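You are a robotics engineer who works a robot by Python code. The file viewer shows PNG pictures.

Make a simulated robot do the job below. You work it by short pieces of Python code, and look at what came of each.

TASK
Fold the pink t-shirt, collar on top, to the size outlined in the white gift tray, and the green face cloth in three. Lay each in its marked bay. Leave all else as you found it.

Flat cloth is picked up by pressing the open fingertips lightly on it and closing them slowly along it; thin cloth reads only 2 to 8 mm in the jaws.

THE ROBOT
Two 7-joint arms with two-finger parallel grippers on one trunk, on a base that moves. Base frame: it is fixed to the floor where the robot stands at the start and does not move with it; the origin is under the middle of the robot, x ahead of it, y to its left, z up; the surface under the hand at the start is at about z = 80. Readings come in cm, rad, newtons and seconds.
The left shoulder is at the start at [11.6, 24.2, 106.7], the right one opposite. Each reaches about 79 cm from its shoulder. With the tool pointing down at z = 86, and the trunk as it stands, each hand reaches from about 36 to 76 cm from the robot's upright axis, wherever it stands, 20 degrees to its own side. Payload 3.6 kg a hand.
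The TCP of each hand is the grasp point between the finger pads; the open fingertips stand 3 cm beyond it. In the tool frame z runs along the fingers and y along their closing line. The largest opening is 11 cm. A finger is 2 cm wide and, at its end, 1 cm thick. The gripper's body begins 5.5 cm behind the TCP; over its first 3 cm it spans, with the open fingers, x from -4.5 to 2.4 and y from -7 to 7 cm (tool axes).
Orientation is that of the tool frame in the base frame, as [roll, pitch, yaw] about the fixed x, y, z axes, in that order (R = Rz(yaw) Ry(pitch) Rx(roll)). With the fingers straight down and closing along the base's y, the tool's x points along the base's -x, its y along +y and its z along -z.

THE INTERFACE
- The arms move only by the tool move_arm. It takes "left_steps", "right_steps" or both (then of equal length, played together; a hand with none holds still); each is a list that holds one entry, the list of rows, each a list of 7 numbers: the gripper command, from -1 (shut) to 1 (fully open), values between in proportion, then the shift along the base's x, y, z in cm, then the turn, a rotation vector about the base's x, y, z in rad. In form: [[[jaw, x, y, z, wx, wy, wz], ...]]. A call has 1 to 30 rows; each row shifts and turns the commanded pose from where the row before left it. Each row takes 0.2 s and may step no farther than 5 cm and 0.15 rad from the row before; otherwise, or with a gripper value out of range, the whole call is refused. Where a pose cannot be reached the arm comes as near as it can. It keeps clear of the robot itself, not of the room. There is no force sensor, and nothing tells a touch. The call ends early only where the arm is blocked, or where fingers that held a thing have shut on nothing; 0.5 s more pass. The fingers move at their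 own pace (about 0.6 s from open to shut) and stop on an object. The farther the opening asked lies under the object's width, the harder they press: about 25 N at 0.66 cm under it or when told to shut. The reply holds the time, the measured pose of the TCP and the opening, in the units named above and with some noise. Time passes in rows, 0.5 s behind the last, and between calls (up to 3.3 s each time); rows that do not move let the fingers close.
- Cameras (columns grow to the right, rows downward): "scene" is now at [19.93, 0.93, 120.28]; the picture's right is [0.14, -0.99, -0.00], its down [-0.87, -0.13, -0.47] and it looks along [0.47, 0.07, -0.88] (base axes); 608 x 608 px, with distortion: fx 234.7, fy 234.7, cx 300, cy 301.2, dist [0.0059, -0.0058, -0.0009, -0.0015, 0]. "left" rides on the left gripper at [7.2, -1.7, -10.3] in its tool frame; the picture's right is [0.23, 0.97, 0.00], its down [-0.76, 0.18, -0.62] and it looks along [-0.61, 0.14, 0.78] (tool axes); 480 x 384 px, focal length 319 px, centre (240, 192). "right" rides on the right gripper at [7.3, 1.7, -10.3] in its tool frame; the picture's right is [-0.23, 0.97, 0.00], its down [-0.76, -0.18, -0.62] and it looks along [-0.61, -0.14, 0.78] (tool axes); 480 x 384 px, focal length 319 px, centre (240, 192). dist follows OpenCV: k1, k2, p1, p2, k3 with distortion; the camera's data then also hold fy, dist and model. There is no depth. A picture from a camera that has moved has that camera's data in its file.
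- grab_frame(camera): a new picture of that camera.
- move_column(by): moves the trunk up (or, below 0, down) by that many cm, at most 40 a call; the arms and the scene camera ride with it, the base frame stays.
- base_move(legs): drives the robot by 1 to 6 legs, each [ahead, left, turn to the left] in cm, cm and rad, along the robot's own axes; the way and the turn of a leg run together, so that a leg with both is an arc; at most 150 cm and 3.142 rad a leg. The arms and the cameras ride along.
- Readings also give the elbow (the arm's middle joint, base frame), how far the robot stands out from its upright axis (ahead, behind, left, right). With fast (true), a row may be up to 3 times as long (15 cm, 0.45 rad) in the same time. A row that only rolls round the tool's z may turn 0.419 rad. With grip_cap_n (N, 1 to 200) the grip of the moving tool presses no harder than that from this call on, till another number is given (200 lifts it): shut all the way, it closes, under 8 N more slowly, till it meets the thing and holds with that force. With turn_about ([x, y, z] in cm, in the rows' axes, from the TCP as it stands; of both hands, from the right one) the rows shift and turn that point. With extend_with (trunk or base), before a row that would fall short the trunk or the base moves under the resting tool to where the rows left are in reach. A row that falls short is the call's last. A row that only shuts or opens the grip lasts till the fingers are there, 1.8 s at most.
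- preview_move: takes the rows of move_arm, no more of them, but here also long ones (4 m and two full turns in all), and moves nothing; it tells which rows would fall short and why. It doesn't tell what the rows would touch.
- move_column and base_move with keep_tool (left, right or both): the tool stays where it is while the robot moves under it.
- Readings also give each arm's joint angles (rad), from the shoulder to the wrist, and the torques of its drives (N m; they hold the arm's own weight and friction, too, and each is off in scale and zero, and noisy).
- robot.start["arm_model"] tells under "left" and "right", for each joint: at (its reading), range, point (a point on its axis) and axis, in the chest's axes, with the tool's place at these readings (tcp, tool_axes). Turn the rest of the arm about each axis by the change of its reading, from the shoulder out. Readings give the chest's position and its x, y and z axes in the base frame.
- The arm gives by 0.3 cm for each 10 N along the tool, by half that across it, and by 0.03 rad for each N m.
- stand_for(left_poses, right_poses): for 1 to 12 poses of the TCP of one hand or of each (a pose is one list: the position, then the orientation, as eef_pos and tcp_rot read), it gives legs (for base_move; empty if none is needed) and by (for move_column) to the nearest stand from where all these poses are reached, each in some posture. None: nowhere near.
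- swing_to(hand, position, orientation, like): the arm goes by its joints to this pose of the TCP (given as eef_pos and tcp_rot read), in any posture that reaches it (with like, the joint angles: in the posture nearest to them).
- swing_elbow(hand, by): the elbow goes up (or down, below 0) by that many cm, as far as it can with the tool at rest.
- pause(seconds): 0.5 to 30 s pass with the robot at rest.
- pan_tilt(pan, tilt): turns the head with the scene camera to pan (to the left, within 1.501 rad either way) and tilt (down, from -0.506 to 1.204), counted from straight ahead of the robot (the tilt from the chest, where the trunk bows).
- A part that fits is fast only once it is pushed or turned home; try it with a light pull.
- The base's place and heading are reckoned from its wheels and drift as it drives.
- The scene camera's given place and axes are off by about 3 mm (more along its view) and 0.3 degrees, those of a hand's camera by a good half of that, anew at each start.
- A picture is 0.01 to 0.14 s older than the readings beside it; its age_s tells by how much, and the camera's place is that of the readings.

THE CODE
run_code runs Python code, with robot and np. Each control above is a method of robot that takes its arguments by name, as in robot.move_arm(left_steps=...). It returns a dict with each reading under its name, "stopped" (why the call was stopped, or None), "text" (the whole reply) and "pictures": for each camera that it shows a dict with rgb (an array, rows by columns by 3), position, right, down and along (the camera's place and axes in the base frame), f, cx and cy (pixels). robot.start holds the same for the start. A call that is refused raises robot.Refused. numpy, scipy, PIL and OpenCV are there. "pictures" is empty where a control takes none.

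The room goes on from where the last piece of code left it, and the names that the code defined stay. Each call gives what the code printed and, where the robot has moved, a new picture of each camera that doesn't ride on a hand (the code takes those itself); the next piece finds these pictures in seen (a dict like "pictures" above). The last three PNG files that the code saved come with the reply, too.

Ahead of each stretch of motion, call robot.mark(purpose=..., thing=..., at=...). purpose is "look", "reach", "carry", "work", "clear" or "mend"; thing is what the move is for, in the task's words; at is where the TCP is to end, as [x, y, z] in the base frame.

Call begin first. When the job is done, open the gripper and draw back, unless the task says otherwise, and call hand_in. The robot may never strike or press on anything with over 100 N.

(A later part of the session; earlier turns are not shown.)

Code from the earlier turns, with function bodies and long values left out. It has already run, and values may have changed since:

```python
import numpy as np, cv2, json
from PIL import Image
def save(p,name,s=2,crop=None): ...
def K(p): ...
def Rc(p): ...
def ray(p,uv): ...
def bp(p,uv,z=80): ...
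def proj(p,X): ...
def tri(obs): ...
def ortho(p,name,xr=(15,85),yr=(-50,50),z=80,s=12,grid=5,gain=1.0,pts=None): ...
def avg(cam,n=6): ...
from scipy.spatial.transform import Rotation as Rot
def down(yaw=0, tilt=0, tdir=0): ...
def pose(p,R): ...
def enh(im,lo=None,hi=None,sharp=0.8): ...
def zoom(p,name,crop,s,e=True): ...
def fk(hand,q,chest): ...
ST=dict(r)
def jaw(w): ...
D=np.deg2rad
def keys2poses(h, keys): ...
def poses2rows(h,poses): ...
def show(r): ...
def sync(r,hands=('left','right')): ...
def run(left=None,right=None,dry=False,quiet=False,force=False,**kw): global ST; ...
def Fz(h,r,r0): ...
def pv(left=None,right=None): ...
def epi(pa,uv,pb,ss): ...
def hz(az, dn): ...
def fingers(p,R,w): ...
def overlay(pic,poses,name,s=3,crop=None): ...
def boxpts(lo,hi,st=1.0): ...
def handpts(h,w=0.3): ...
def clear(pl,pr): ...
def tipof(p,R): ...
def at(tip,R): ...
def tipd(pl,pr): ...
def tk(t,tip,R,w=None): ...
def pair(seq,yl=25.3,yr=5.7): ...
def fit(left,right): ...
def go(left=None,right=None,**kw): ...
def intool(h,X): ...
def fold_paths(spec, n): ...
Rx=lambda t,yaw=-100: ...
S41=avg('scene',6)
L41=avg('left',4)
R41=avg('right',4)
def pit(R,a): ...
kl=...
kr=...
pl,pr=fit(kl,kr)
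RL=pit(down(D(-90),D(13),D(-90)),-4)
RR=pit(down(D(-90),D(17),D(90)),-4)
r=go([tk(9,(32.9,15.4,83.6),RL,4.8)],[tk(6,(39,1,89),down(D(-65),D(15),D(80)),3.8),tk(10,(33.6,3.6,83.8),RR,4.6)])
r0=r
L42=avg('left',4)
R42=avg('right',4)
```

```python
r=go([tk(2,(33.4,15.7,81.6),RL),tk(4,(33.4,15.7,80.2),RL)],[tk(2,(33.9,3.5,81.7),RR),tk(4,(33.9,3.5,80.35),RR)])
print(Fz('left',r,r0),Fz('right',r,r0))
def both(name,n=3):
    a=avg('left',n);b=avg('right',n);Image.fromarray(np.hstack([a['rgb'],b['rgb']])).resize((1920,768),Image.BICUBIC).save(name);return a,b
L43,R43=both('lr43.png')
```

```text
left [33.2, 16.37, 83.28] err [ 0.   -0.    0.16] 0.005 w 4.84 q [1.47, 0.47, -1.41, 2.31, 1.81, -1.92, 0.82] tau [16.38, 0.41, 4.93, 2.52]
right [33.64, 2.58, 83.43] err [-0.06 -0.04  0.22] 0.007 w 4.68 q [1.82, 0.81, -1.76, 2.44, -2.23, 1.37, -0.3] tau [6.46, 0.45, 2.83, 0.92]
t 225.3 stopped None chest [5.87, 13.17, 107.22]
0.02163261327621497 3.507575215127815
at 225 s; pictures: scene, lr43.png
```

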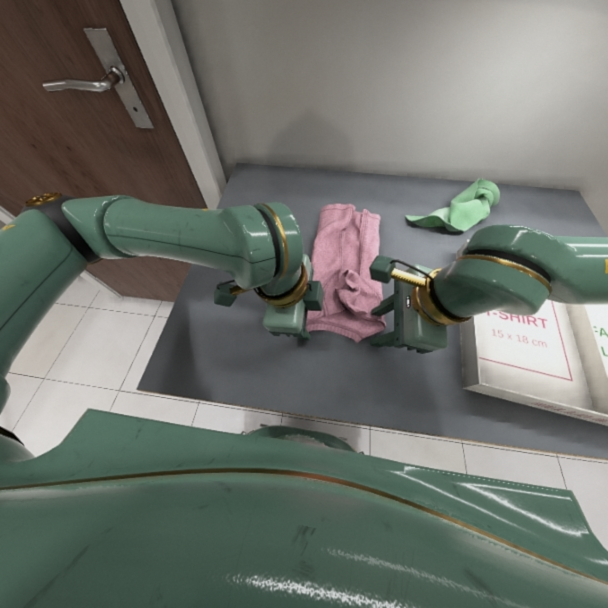

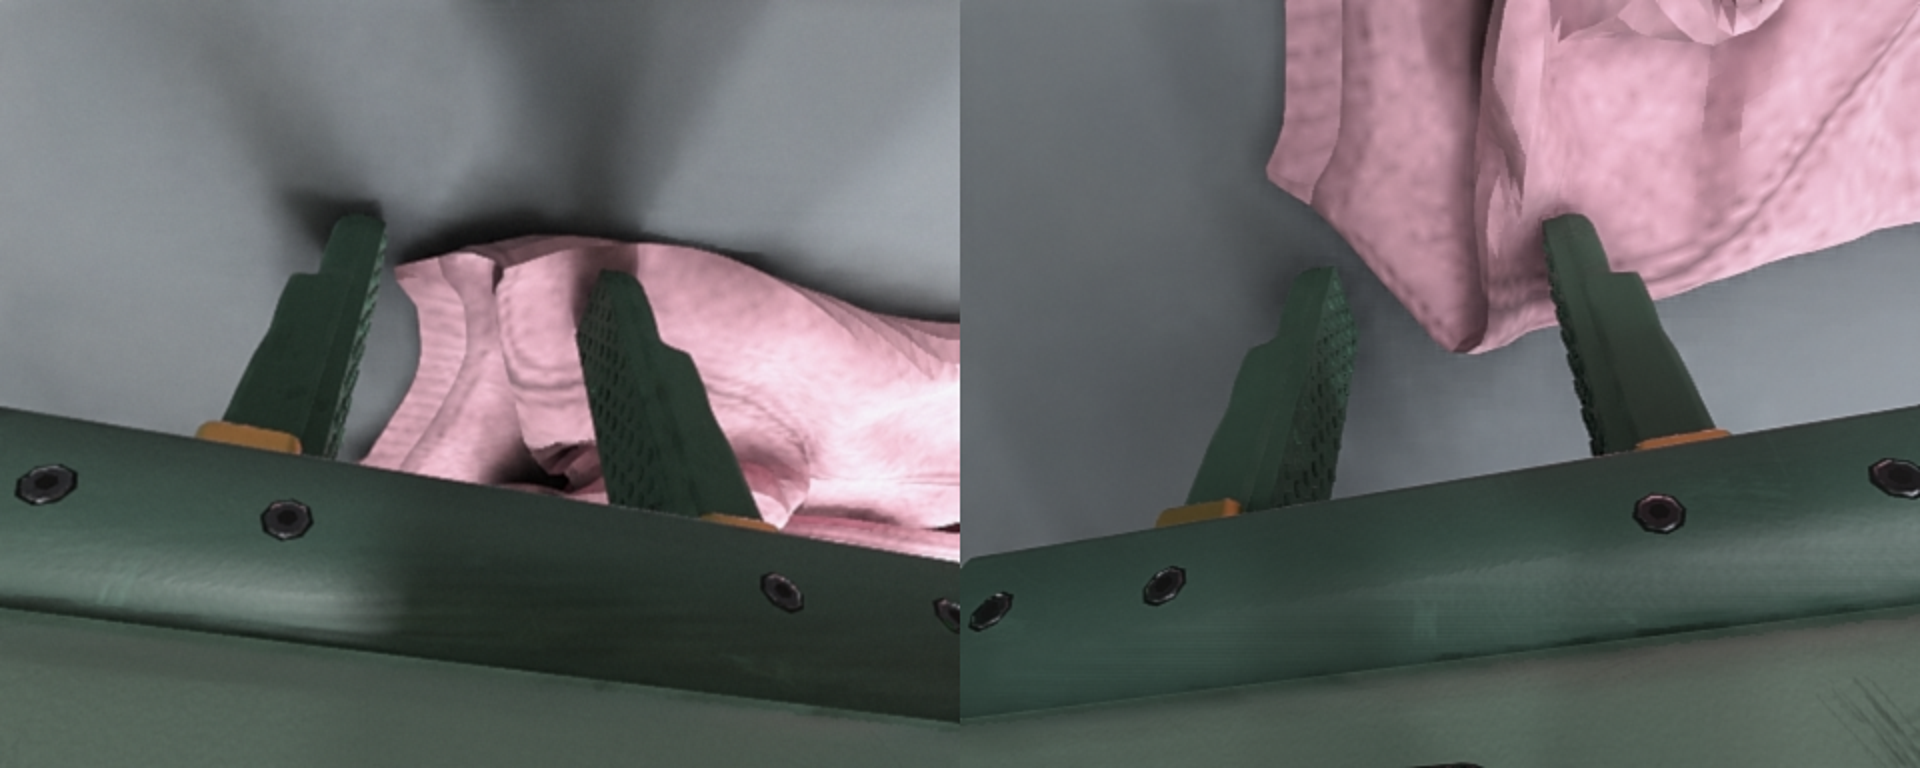

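```python
r=go([tk(1,(33.4,15.7,79.95),RL),tk(8,(33.4,15.7,79.9),RL,0),(9,None,None,0)],[tk(1,(33.9,3.5,80.22),RR),tk(8,(33.9,3.5,80.15),RR,0),(9,None,None,0)])
print(Fz('left',r,r0),Fz('right',r,r0))
L44,R44=both('lr44.png')
```

```text
left [33.34, 16.4, 83.2] err [0.14 0.03 0.38] 0.009 w 0.72 q [1.46, 0.47, -1.41, 2.31, 1.8, -1.91, 0.81] tau [12.36, 0.01, 3.35, 1.64]
right [33.82, 2.56, 83.44] err [ 0.12 -0.06  0.43] 0.013 w 0.6 q [1.82, 0.81, -1.76, 2.44, -2.24, 1.37, -0.3] tau [5.4, -0.45, 1.48, 1.39]
t 233.3 stopped None chest [5.86, 13.18, 107.21]
9.191169692740745 7.860692807552671
at 234 s; pictures: scene, lr44.png
```

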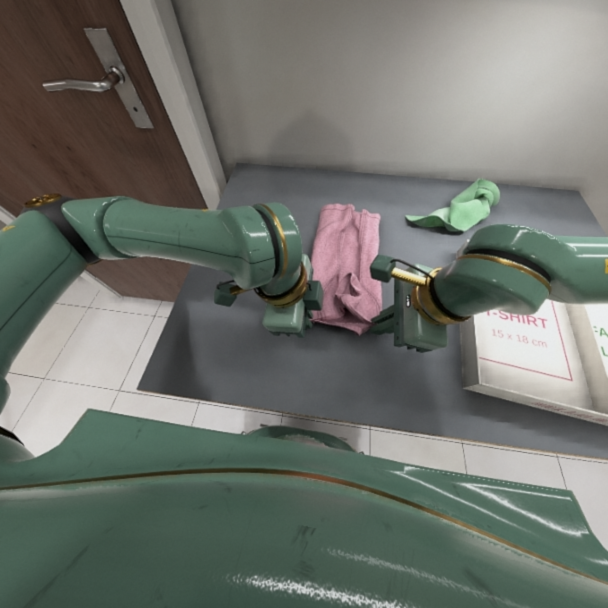

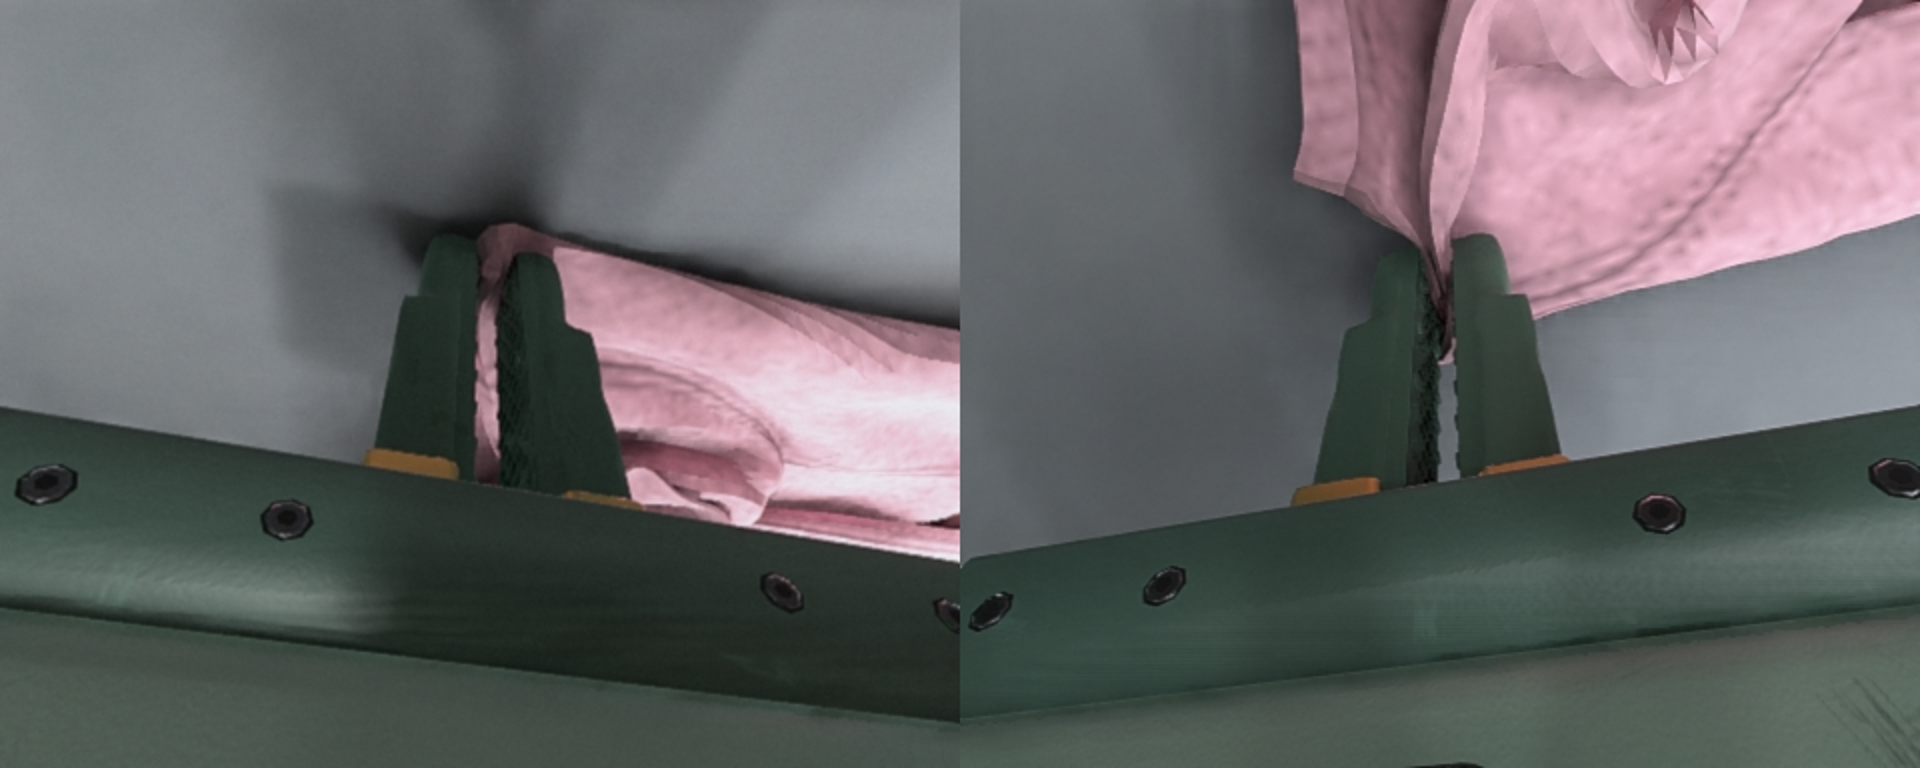

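```python
RL0=down(D(-90),D(13),D(-90));RR0=down(D(-90),D(17),D(90))
robot.mark(purpose='work',thing='pink t-shirt',at=at((51,15.7,83),pit(RL0,35)).tolist())
r=go([tk(4,(33.5,15.7,86),pit(RL0,0)),tk(8,(34.2,15.8,91.8),pit(RL0,6)),tk(11,(37.5,15.8,92.3),pit(RL0,12))],[tk(4,(34,3.5,86.2),pit(RR0,0)),tk(8,(34.7,3.4,92),pit(RR0,6)),tk(11,(38,3.4,92.5),pit(RR0,12))])
S45=avg('scene',4);zoom(S45,'z45.png',(270,180,420,360),6)
L45,R45=both('lr45.png')
```

```text
left [38.11, 16.5, 95.22] err [0.   0.03 0.06] 0.008 w 0.36 q [1.77, 0.44, -1.26, 1.96, 2.48, -1.99, 0.65] tau [18.67, 0.57, 6.26, 0.82]
right [38.58, 2.48, 95.45] err [-0.02 -0.04  0.14] 0.002 w 0.48 q [2.04, 0.75, -1.57, 2.06, -1.61, 1.65, -0.74] tau [9.0, -1.12, 4.69, -0.77]
t 236.7 stopped None chest [5.92, 13.18, 107.18]
at 237 s; pictures: scene, z45.png, lr45.png
```

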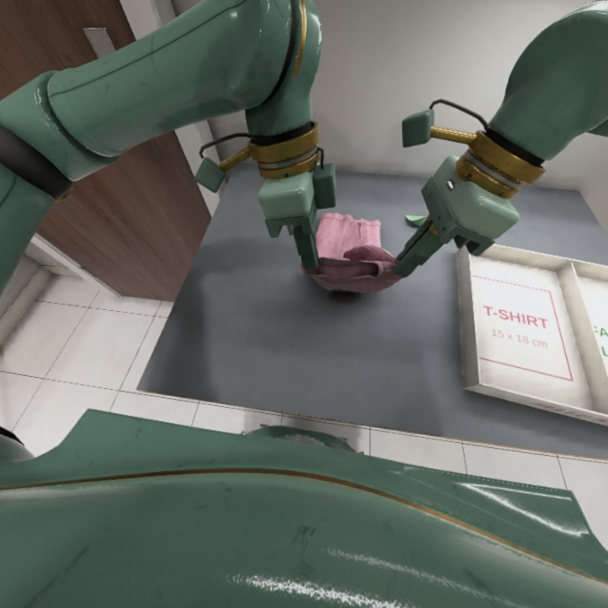

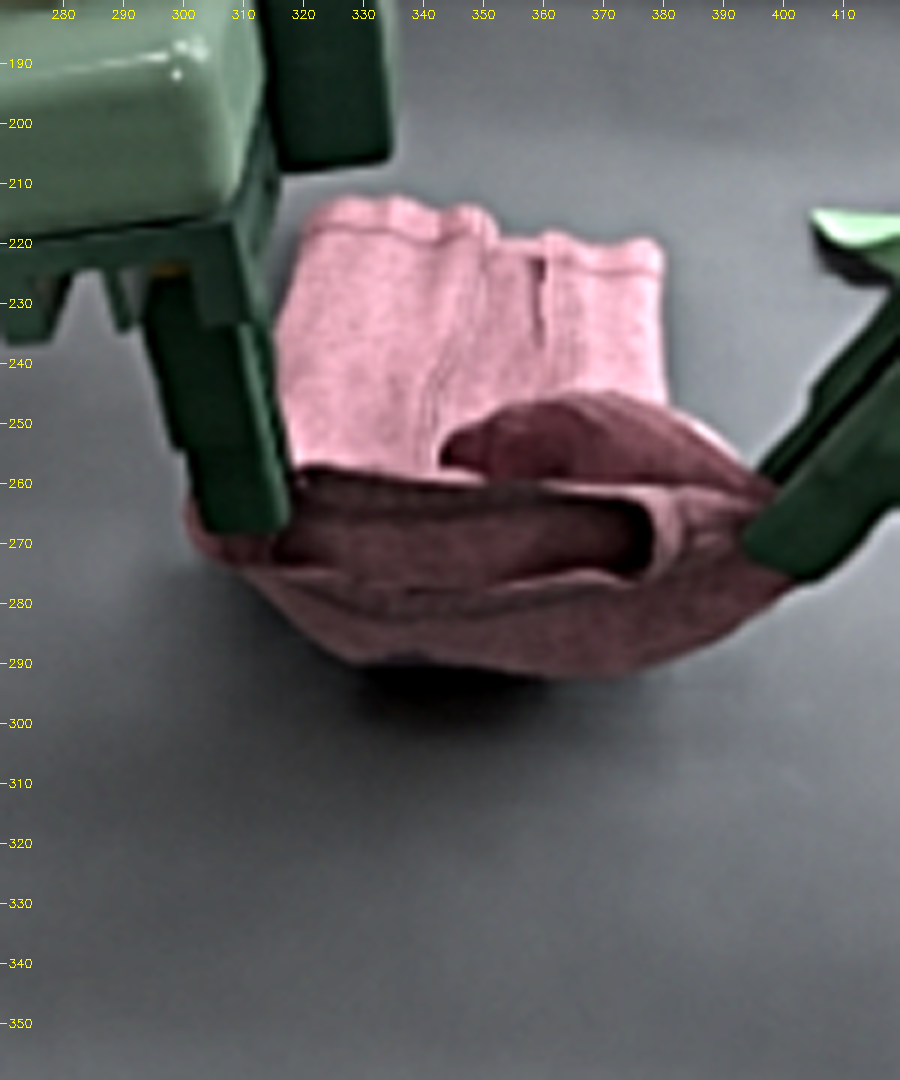

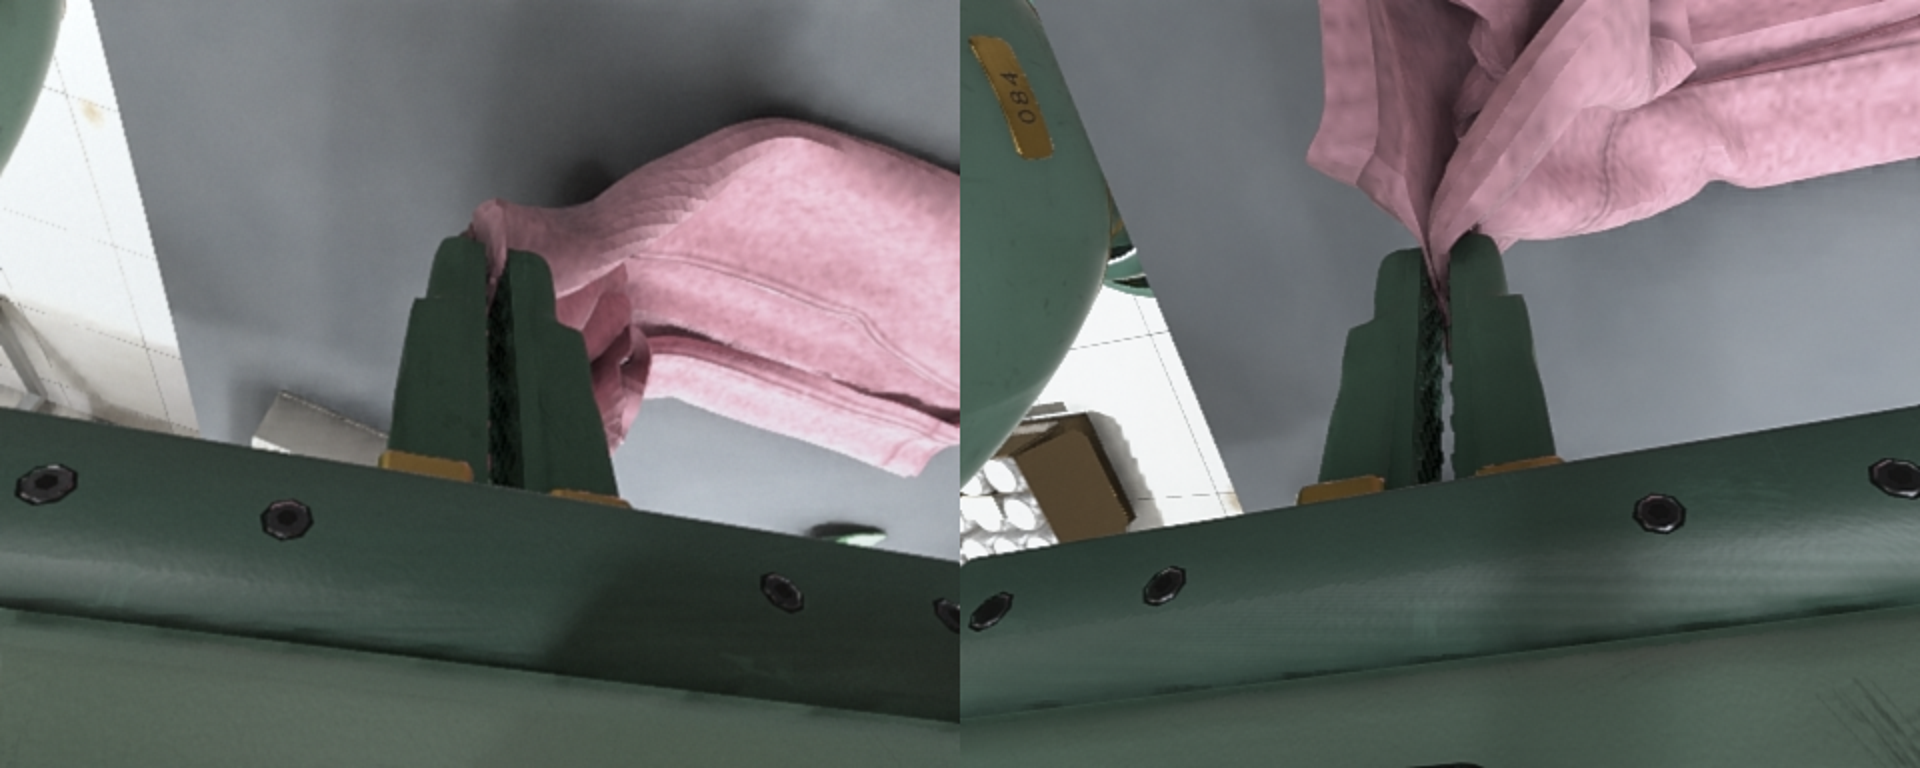

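```python
for uv in [(320,216),(380,221),(356,220)]: print(np.round(bp(S45,uv,80.7),1))
print(pv([tk(8,(57.7,15.8,82.7),pit(RL0,20))],[tk(8,(57.2,3.4,82.9),pit(RR0,24))]))
r=go([tk(4,(45,15.8,91),pit(RL0,18)),tk(7,(51,15.8,88),pit(RL0,22)),tk(10,(55.3,15.8,85),pit(RL0,22))],[tk(4,(45,3.4,91.2),pit(RR0,19)),tk(7,(50.8,3.4,88.2),pit(RR0,24)),tk(10,(55,3.4,85.2),pit(RR0,26))])
S46=avg('scene',4);zoom(S46,'z46.png',(290,180,410,300),8)
L46,R46=both('lr46.png');ortho(S46,'o46.png',(38,68),(-5,25),81,28,2)
```

```text
[60.4 15.8 80.7]
[60.8  1.7 80.7]
[60.3  7.3 80.7]
every row is in reach
left [56.43, 16.48, 87.71] err [ 0.03  0.01 -0.  ] 0.005 w 0.36 q [1.7, 0.05, -1.25, 0.75, 2.49, -2.29, 0.04] tau [25.17, -0.39, 4.67, 2.09]
right [56.16, 2.44, 87.9] err [-0.1  -0.08  0.12] 0.006 w 0.48 q [1.9, 0.27, -1.8, 0.88, -1.56, 2.0, -1.6] tau [13.65, 0.75, 3.78, -0.72]
t 239.5 stopped None chest [5.93, 13.15, 107.16]
at 240 s; pictures: scene, z46.png, lr46.png, o46.png
```

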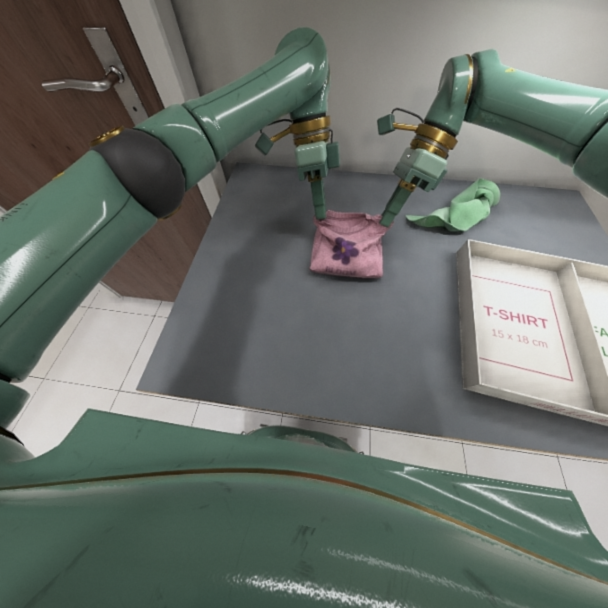

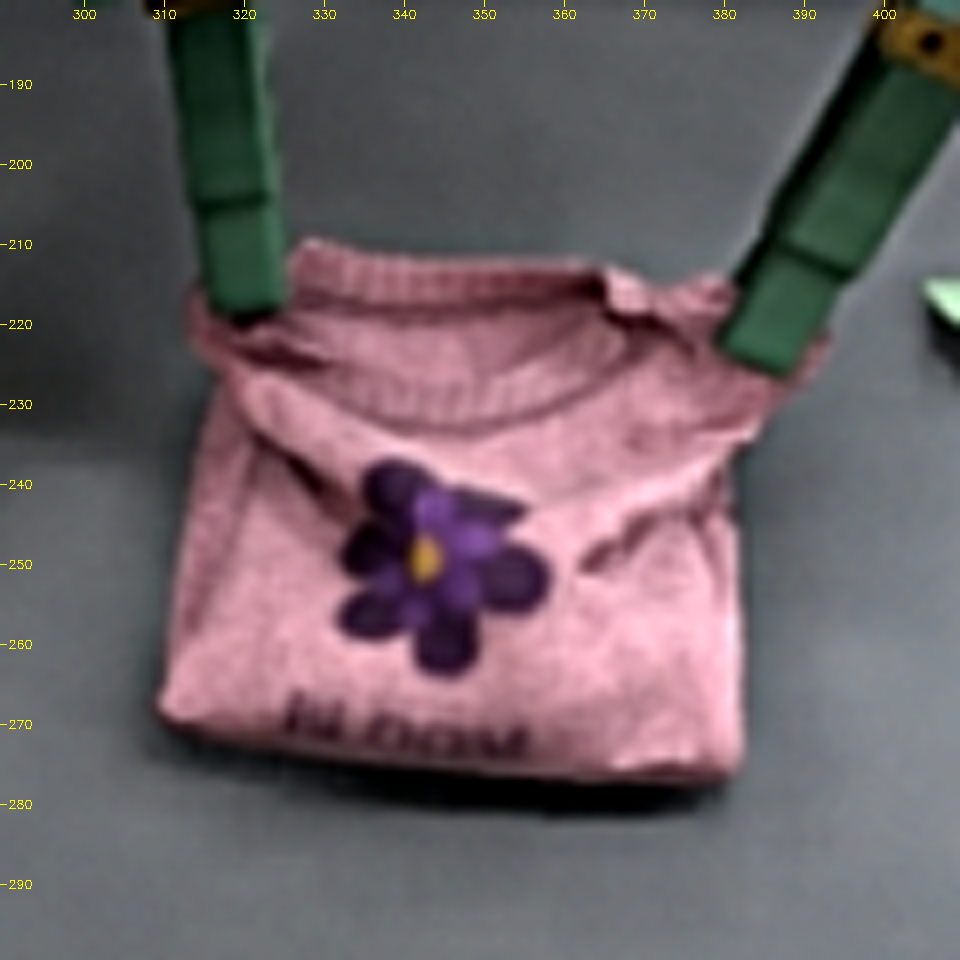

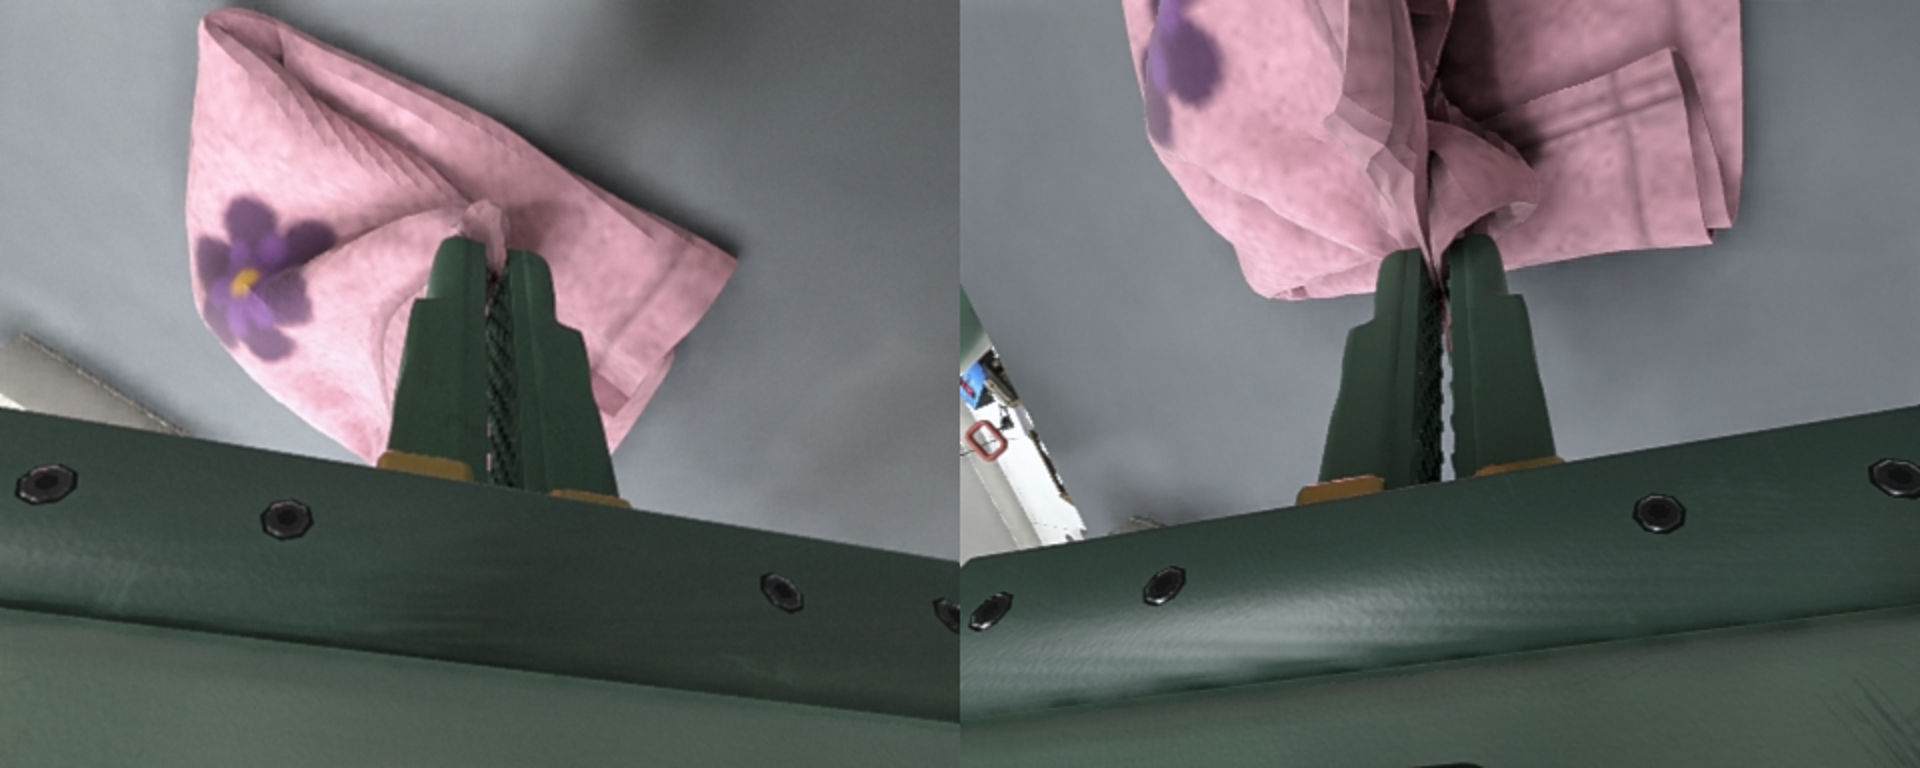

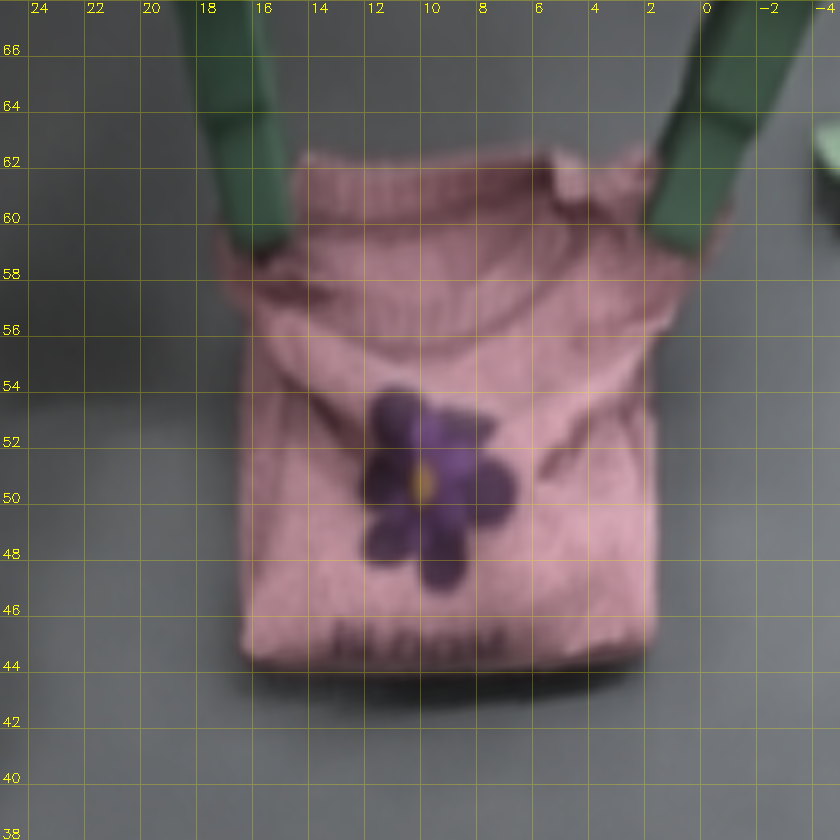

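```python
ortho(R46,'a.png',(42,66),(-3,15),80.5,36,1);ortho(L46,'b.png',(42,66),(3,21),80.7,36,1)
Image.fromarray(np.hstack([np.array(Image.open('b.png')),np.array(Image.open('a.png'))])).save('ab.png')
import os;os.remove('a.png');os.remove('b.png')
```

```text
at 240 s; pictures: ab.png
```

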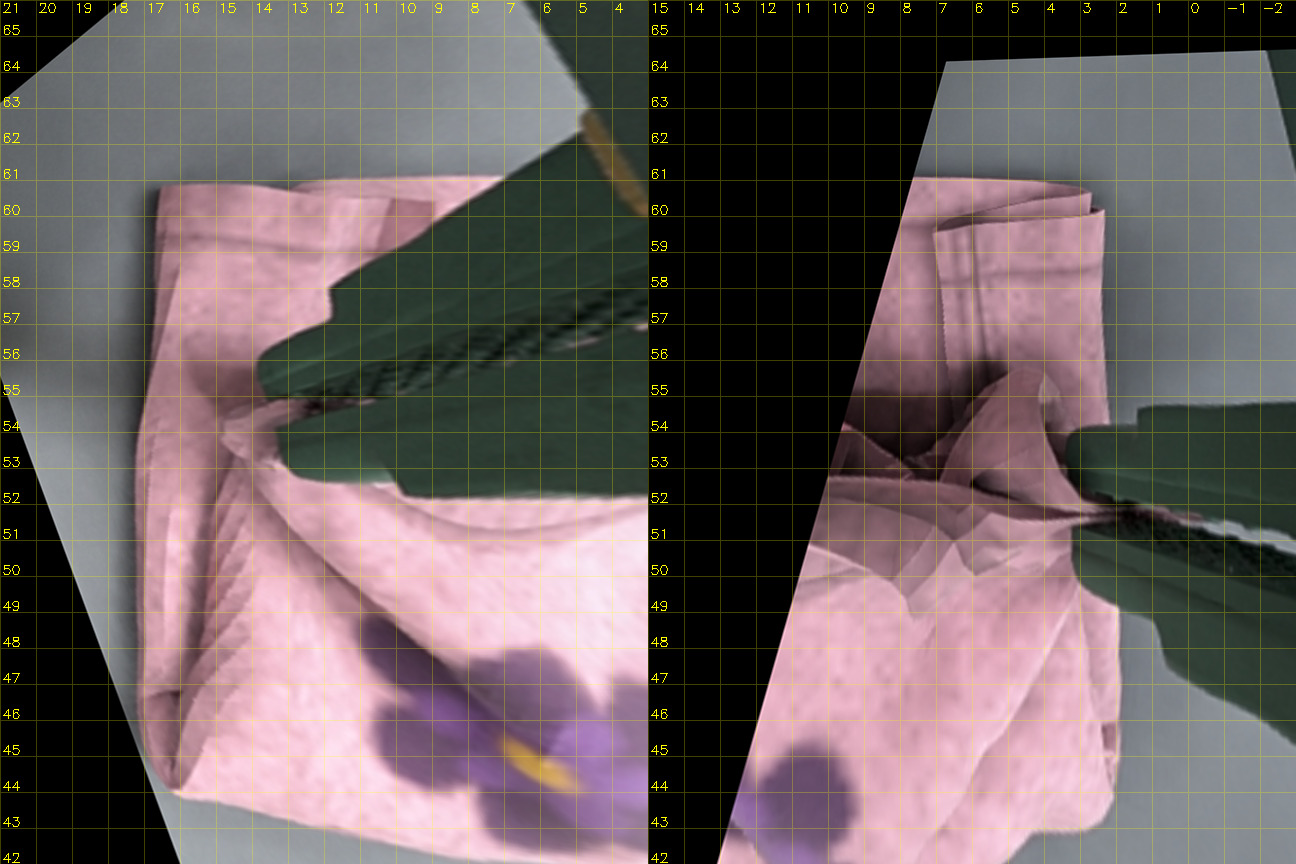

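```python
r=go([tk(4,(57.3,16.0,82.6),pit(RL0,22)),tk(5,(57.3,16.0,82.6),pit(RL0,22),0.3),tk(9,(58.7,16.0,82.3),pit(RL0,17),2.6)],[tk(4,(57.1,3.7,82.9),pit(RR0,28)),tk(5,(57.1,3.7,82.9),pit(RR0,28),0.4),tk(9,(58.5,3.7,82.5),pit(RR0,23),2.6)])
S47=avg('scene',4);zoom(S47,'z47.png',(290,180,410,300),8)
L47,R47=both('lr47.png')
```

```text
left [59.57, 16.63, 85.08] err [ 0.02 -0.04 -0.02] 0.006 w 2.64 q [1.7, -0.06, -1.23, 0.49, 2.29, -2.16, -0.23] tau [26.46, -0.59, 3.83, 2.47]
right [59.57, 2.82, 85.15] err [-0.05 -0.    0.01] 0.004 w 2.56 q [1.83, 0.09, -1.86, 0.5, -1.58, 2.06, -1.82] tau [13.87, 0.59, 2.4, -1.04]
t 241.8 stopped None chest [5.94, 13.16, 107.16]
at 242 s; pictures: scene, z47.png, lr47.png
```

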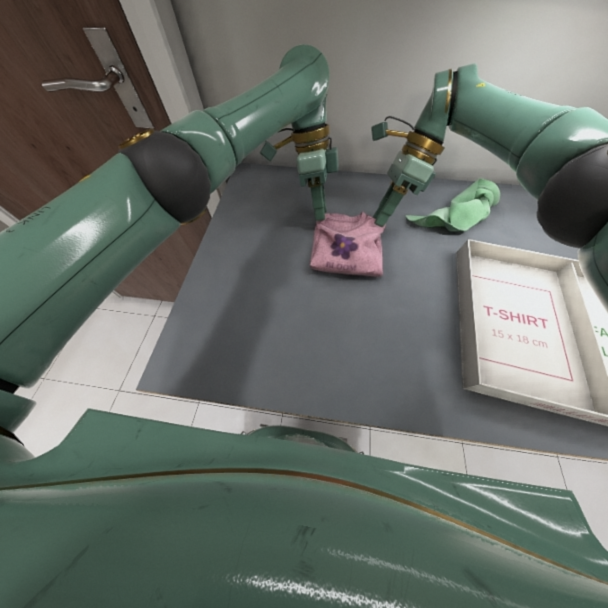

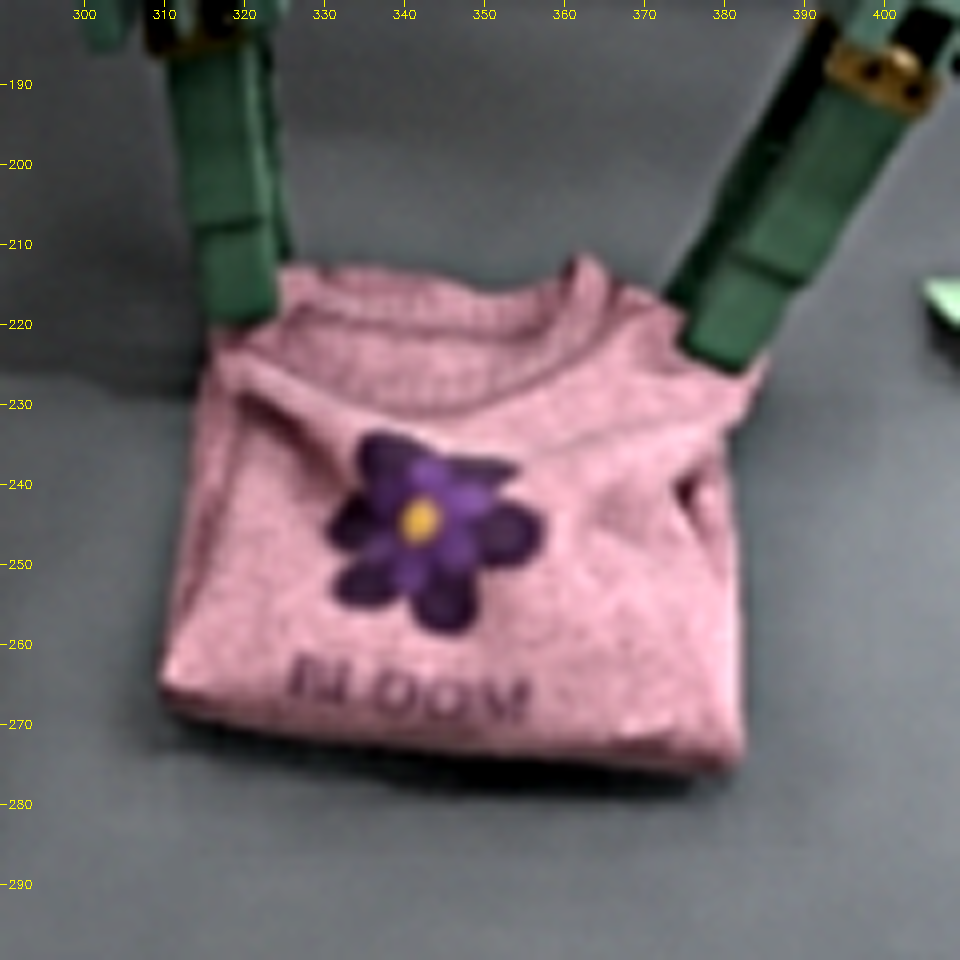

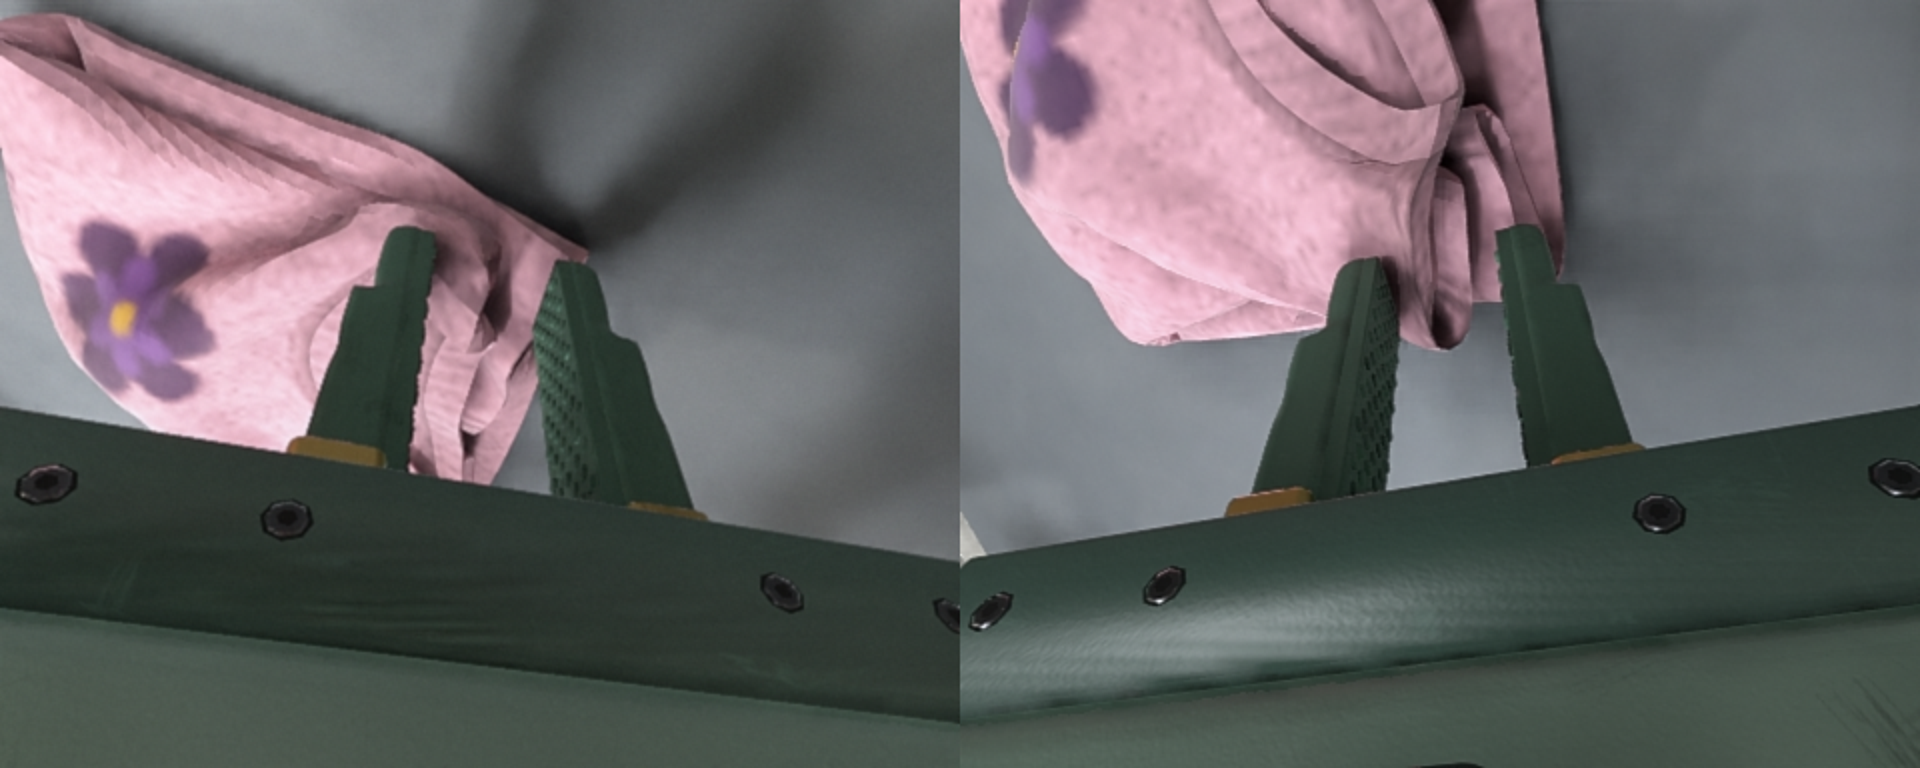

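```python
robot.mark(purpose='clear',thing='pink t-shirt',at=at((60,17,88),RL0).tolist())
r=go([tk(4,(61.8,16.1,82.3),pit(RL0,7)),tk(7,(61.5,16.5,86),pit(RL0,3)),tk(9,(59,17,88.5),pit(RL0,0))],[tk(4,(61.6,3.7,82.5),pit(RR0,12)),tk(7,(61.3,3.3,86.2),pit(RR0,6)),tk(9,(59,2.5,88.5),pit(RR0,0))])
S48=avg('scene',6);zoom(S48,'z48.png',(290,180,410,300),8)
L48,R48=both('lr48.png');ortho(S48,'o48.png',(38,68),(-5,25),81.5,28,2)
```

```text
left [59.04, 17.68, 91.41] err [ 0.04  0.01 -0.01] 0.007 w 2.64 q [1.74, 0.24, -1.25, 1.16, 2.14, -1.97, -0.02] tau [25.33, -0.22, 5.63, 1.86]
right [58.92, 1.57, 91.45] err [-0.08 -0.05  0.08] 0.002 w 2.56 q [1.99, 0.47, -1.72, 1.28, -1.68, 1.57, -1.27] tau [12.96, -0.73, 4.65, -0.96]
t 244.1 stopped None chest [5.95, 13.16, 107.16]
at 244 s; pictures: scene, z48.png, lr48.png, o48.png
```

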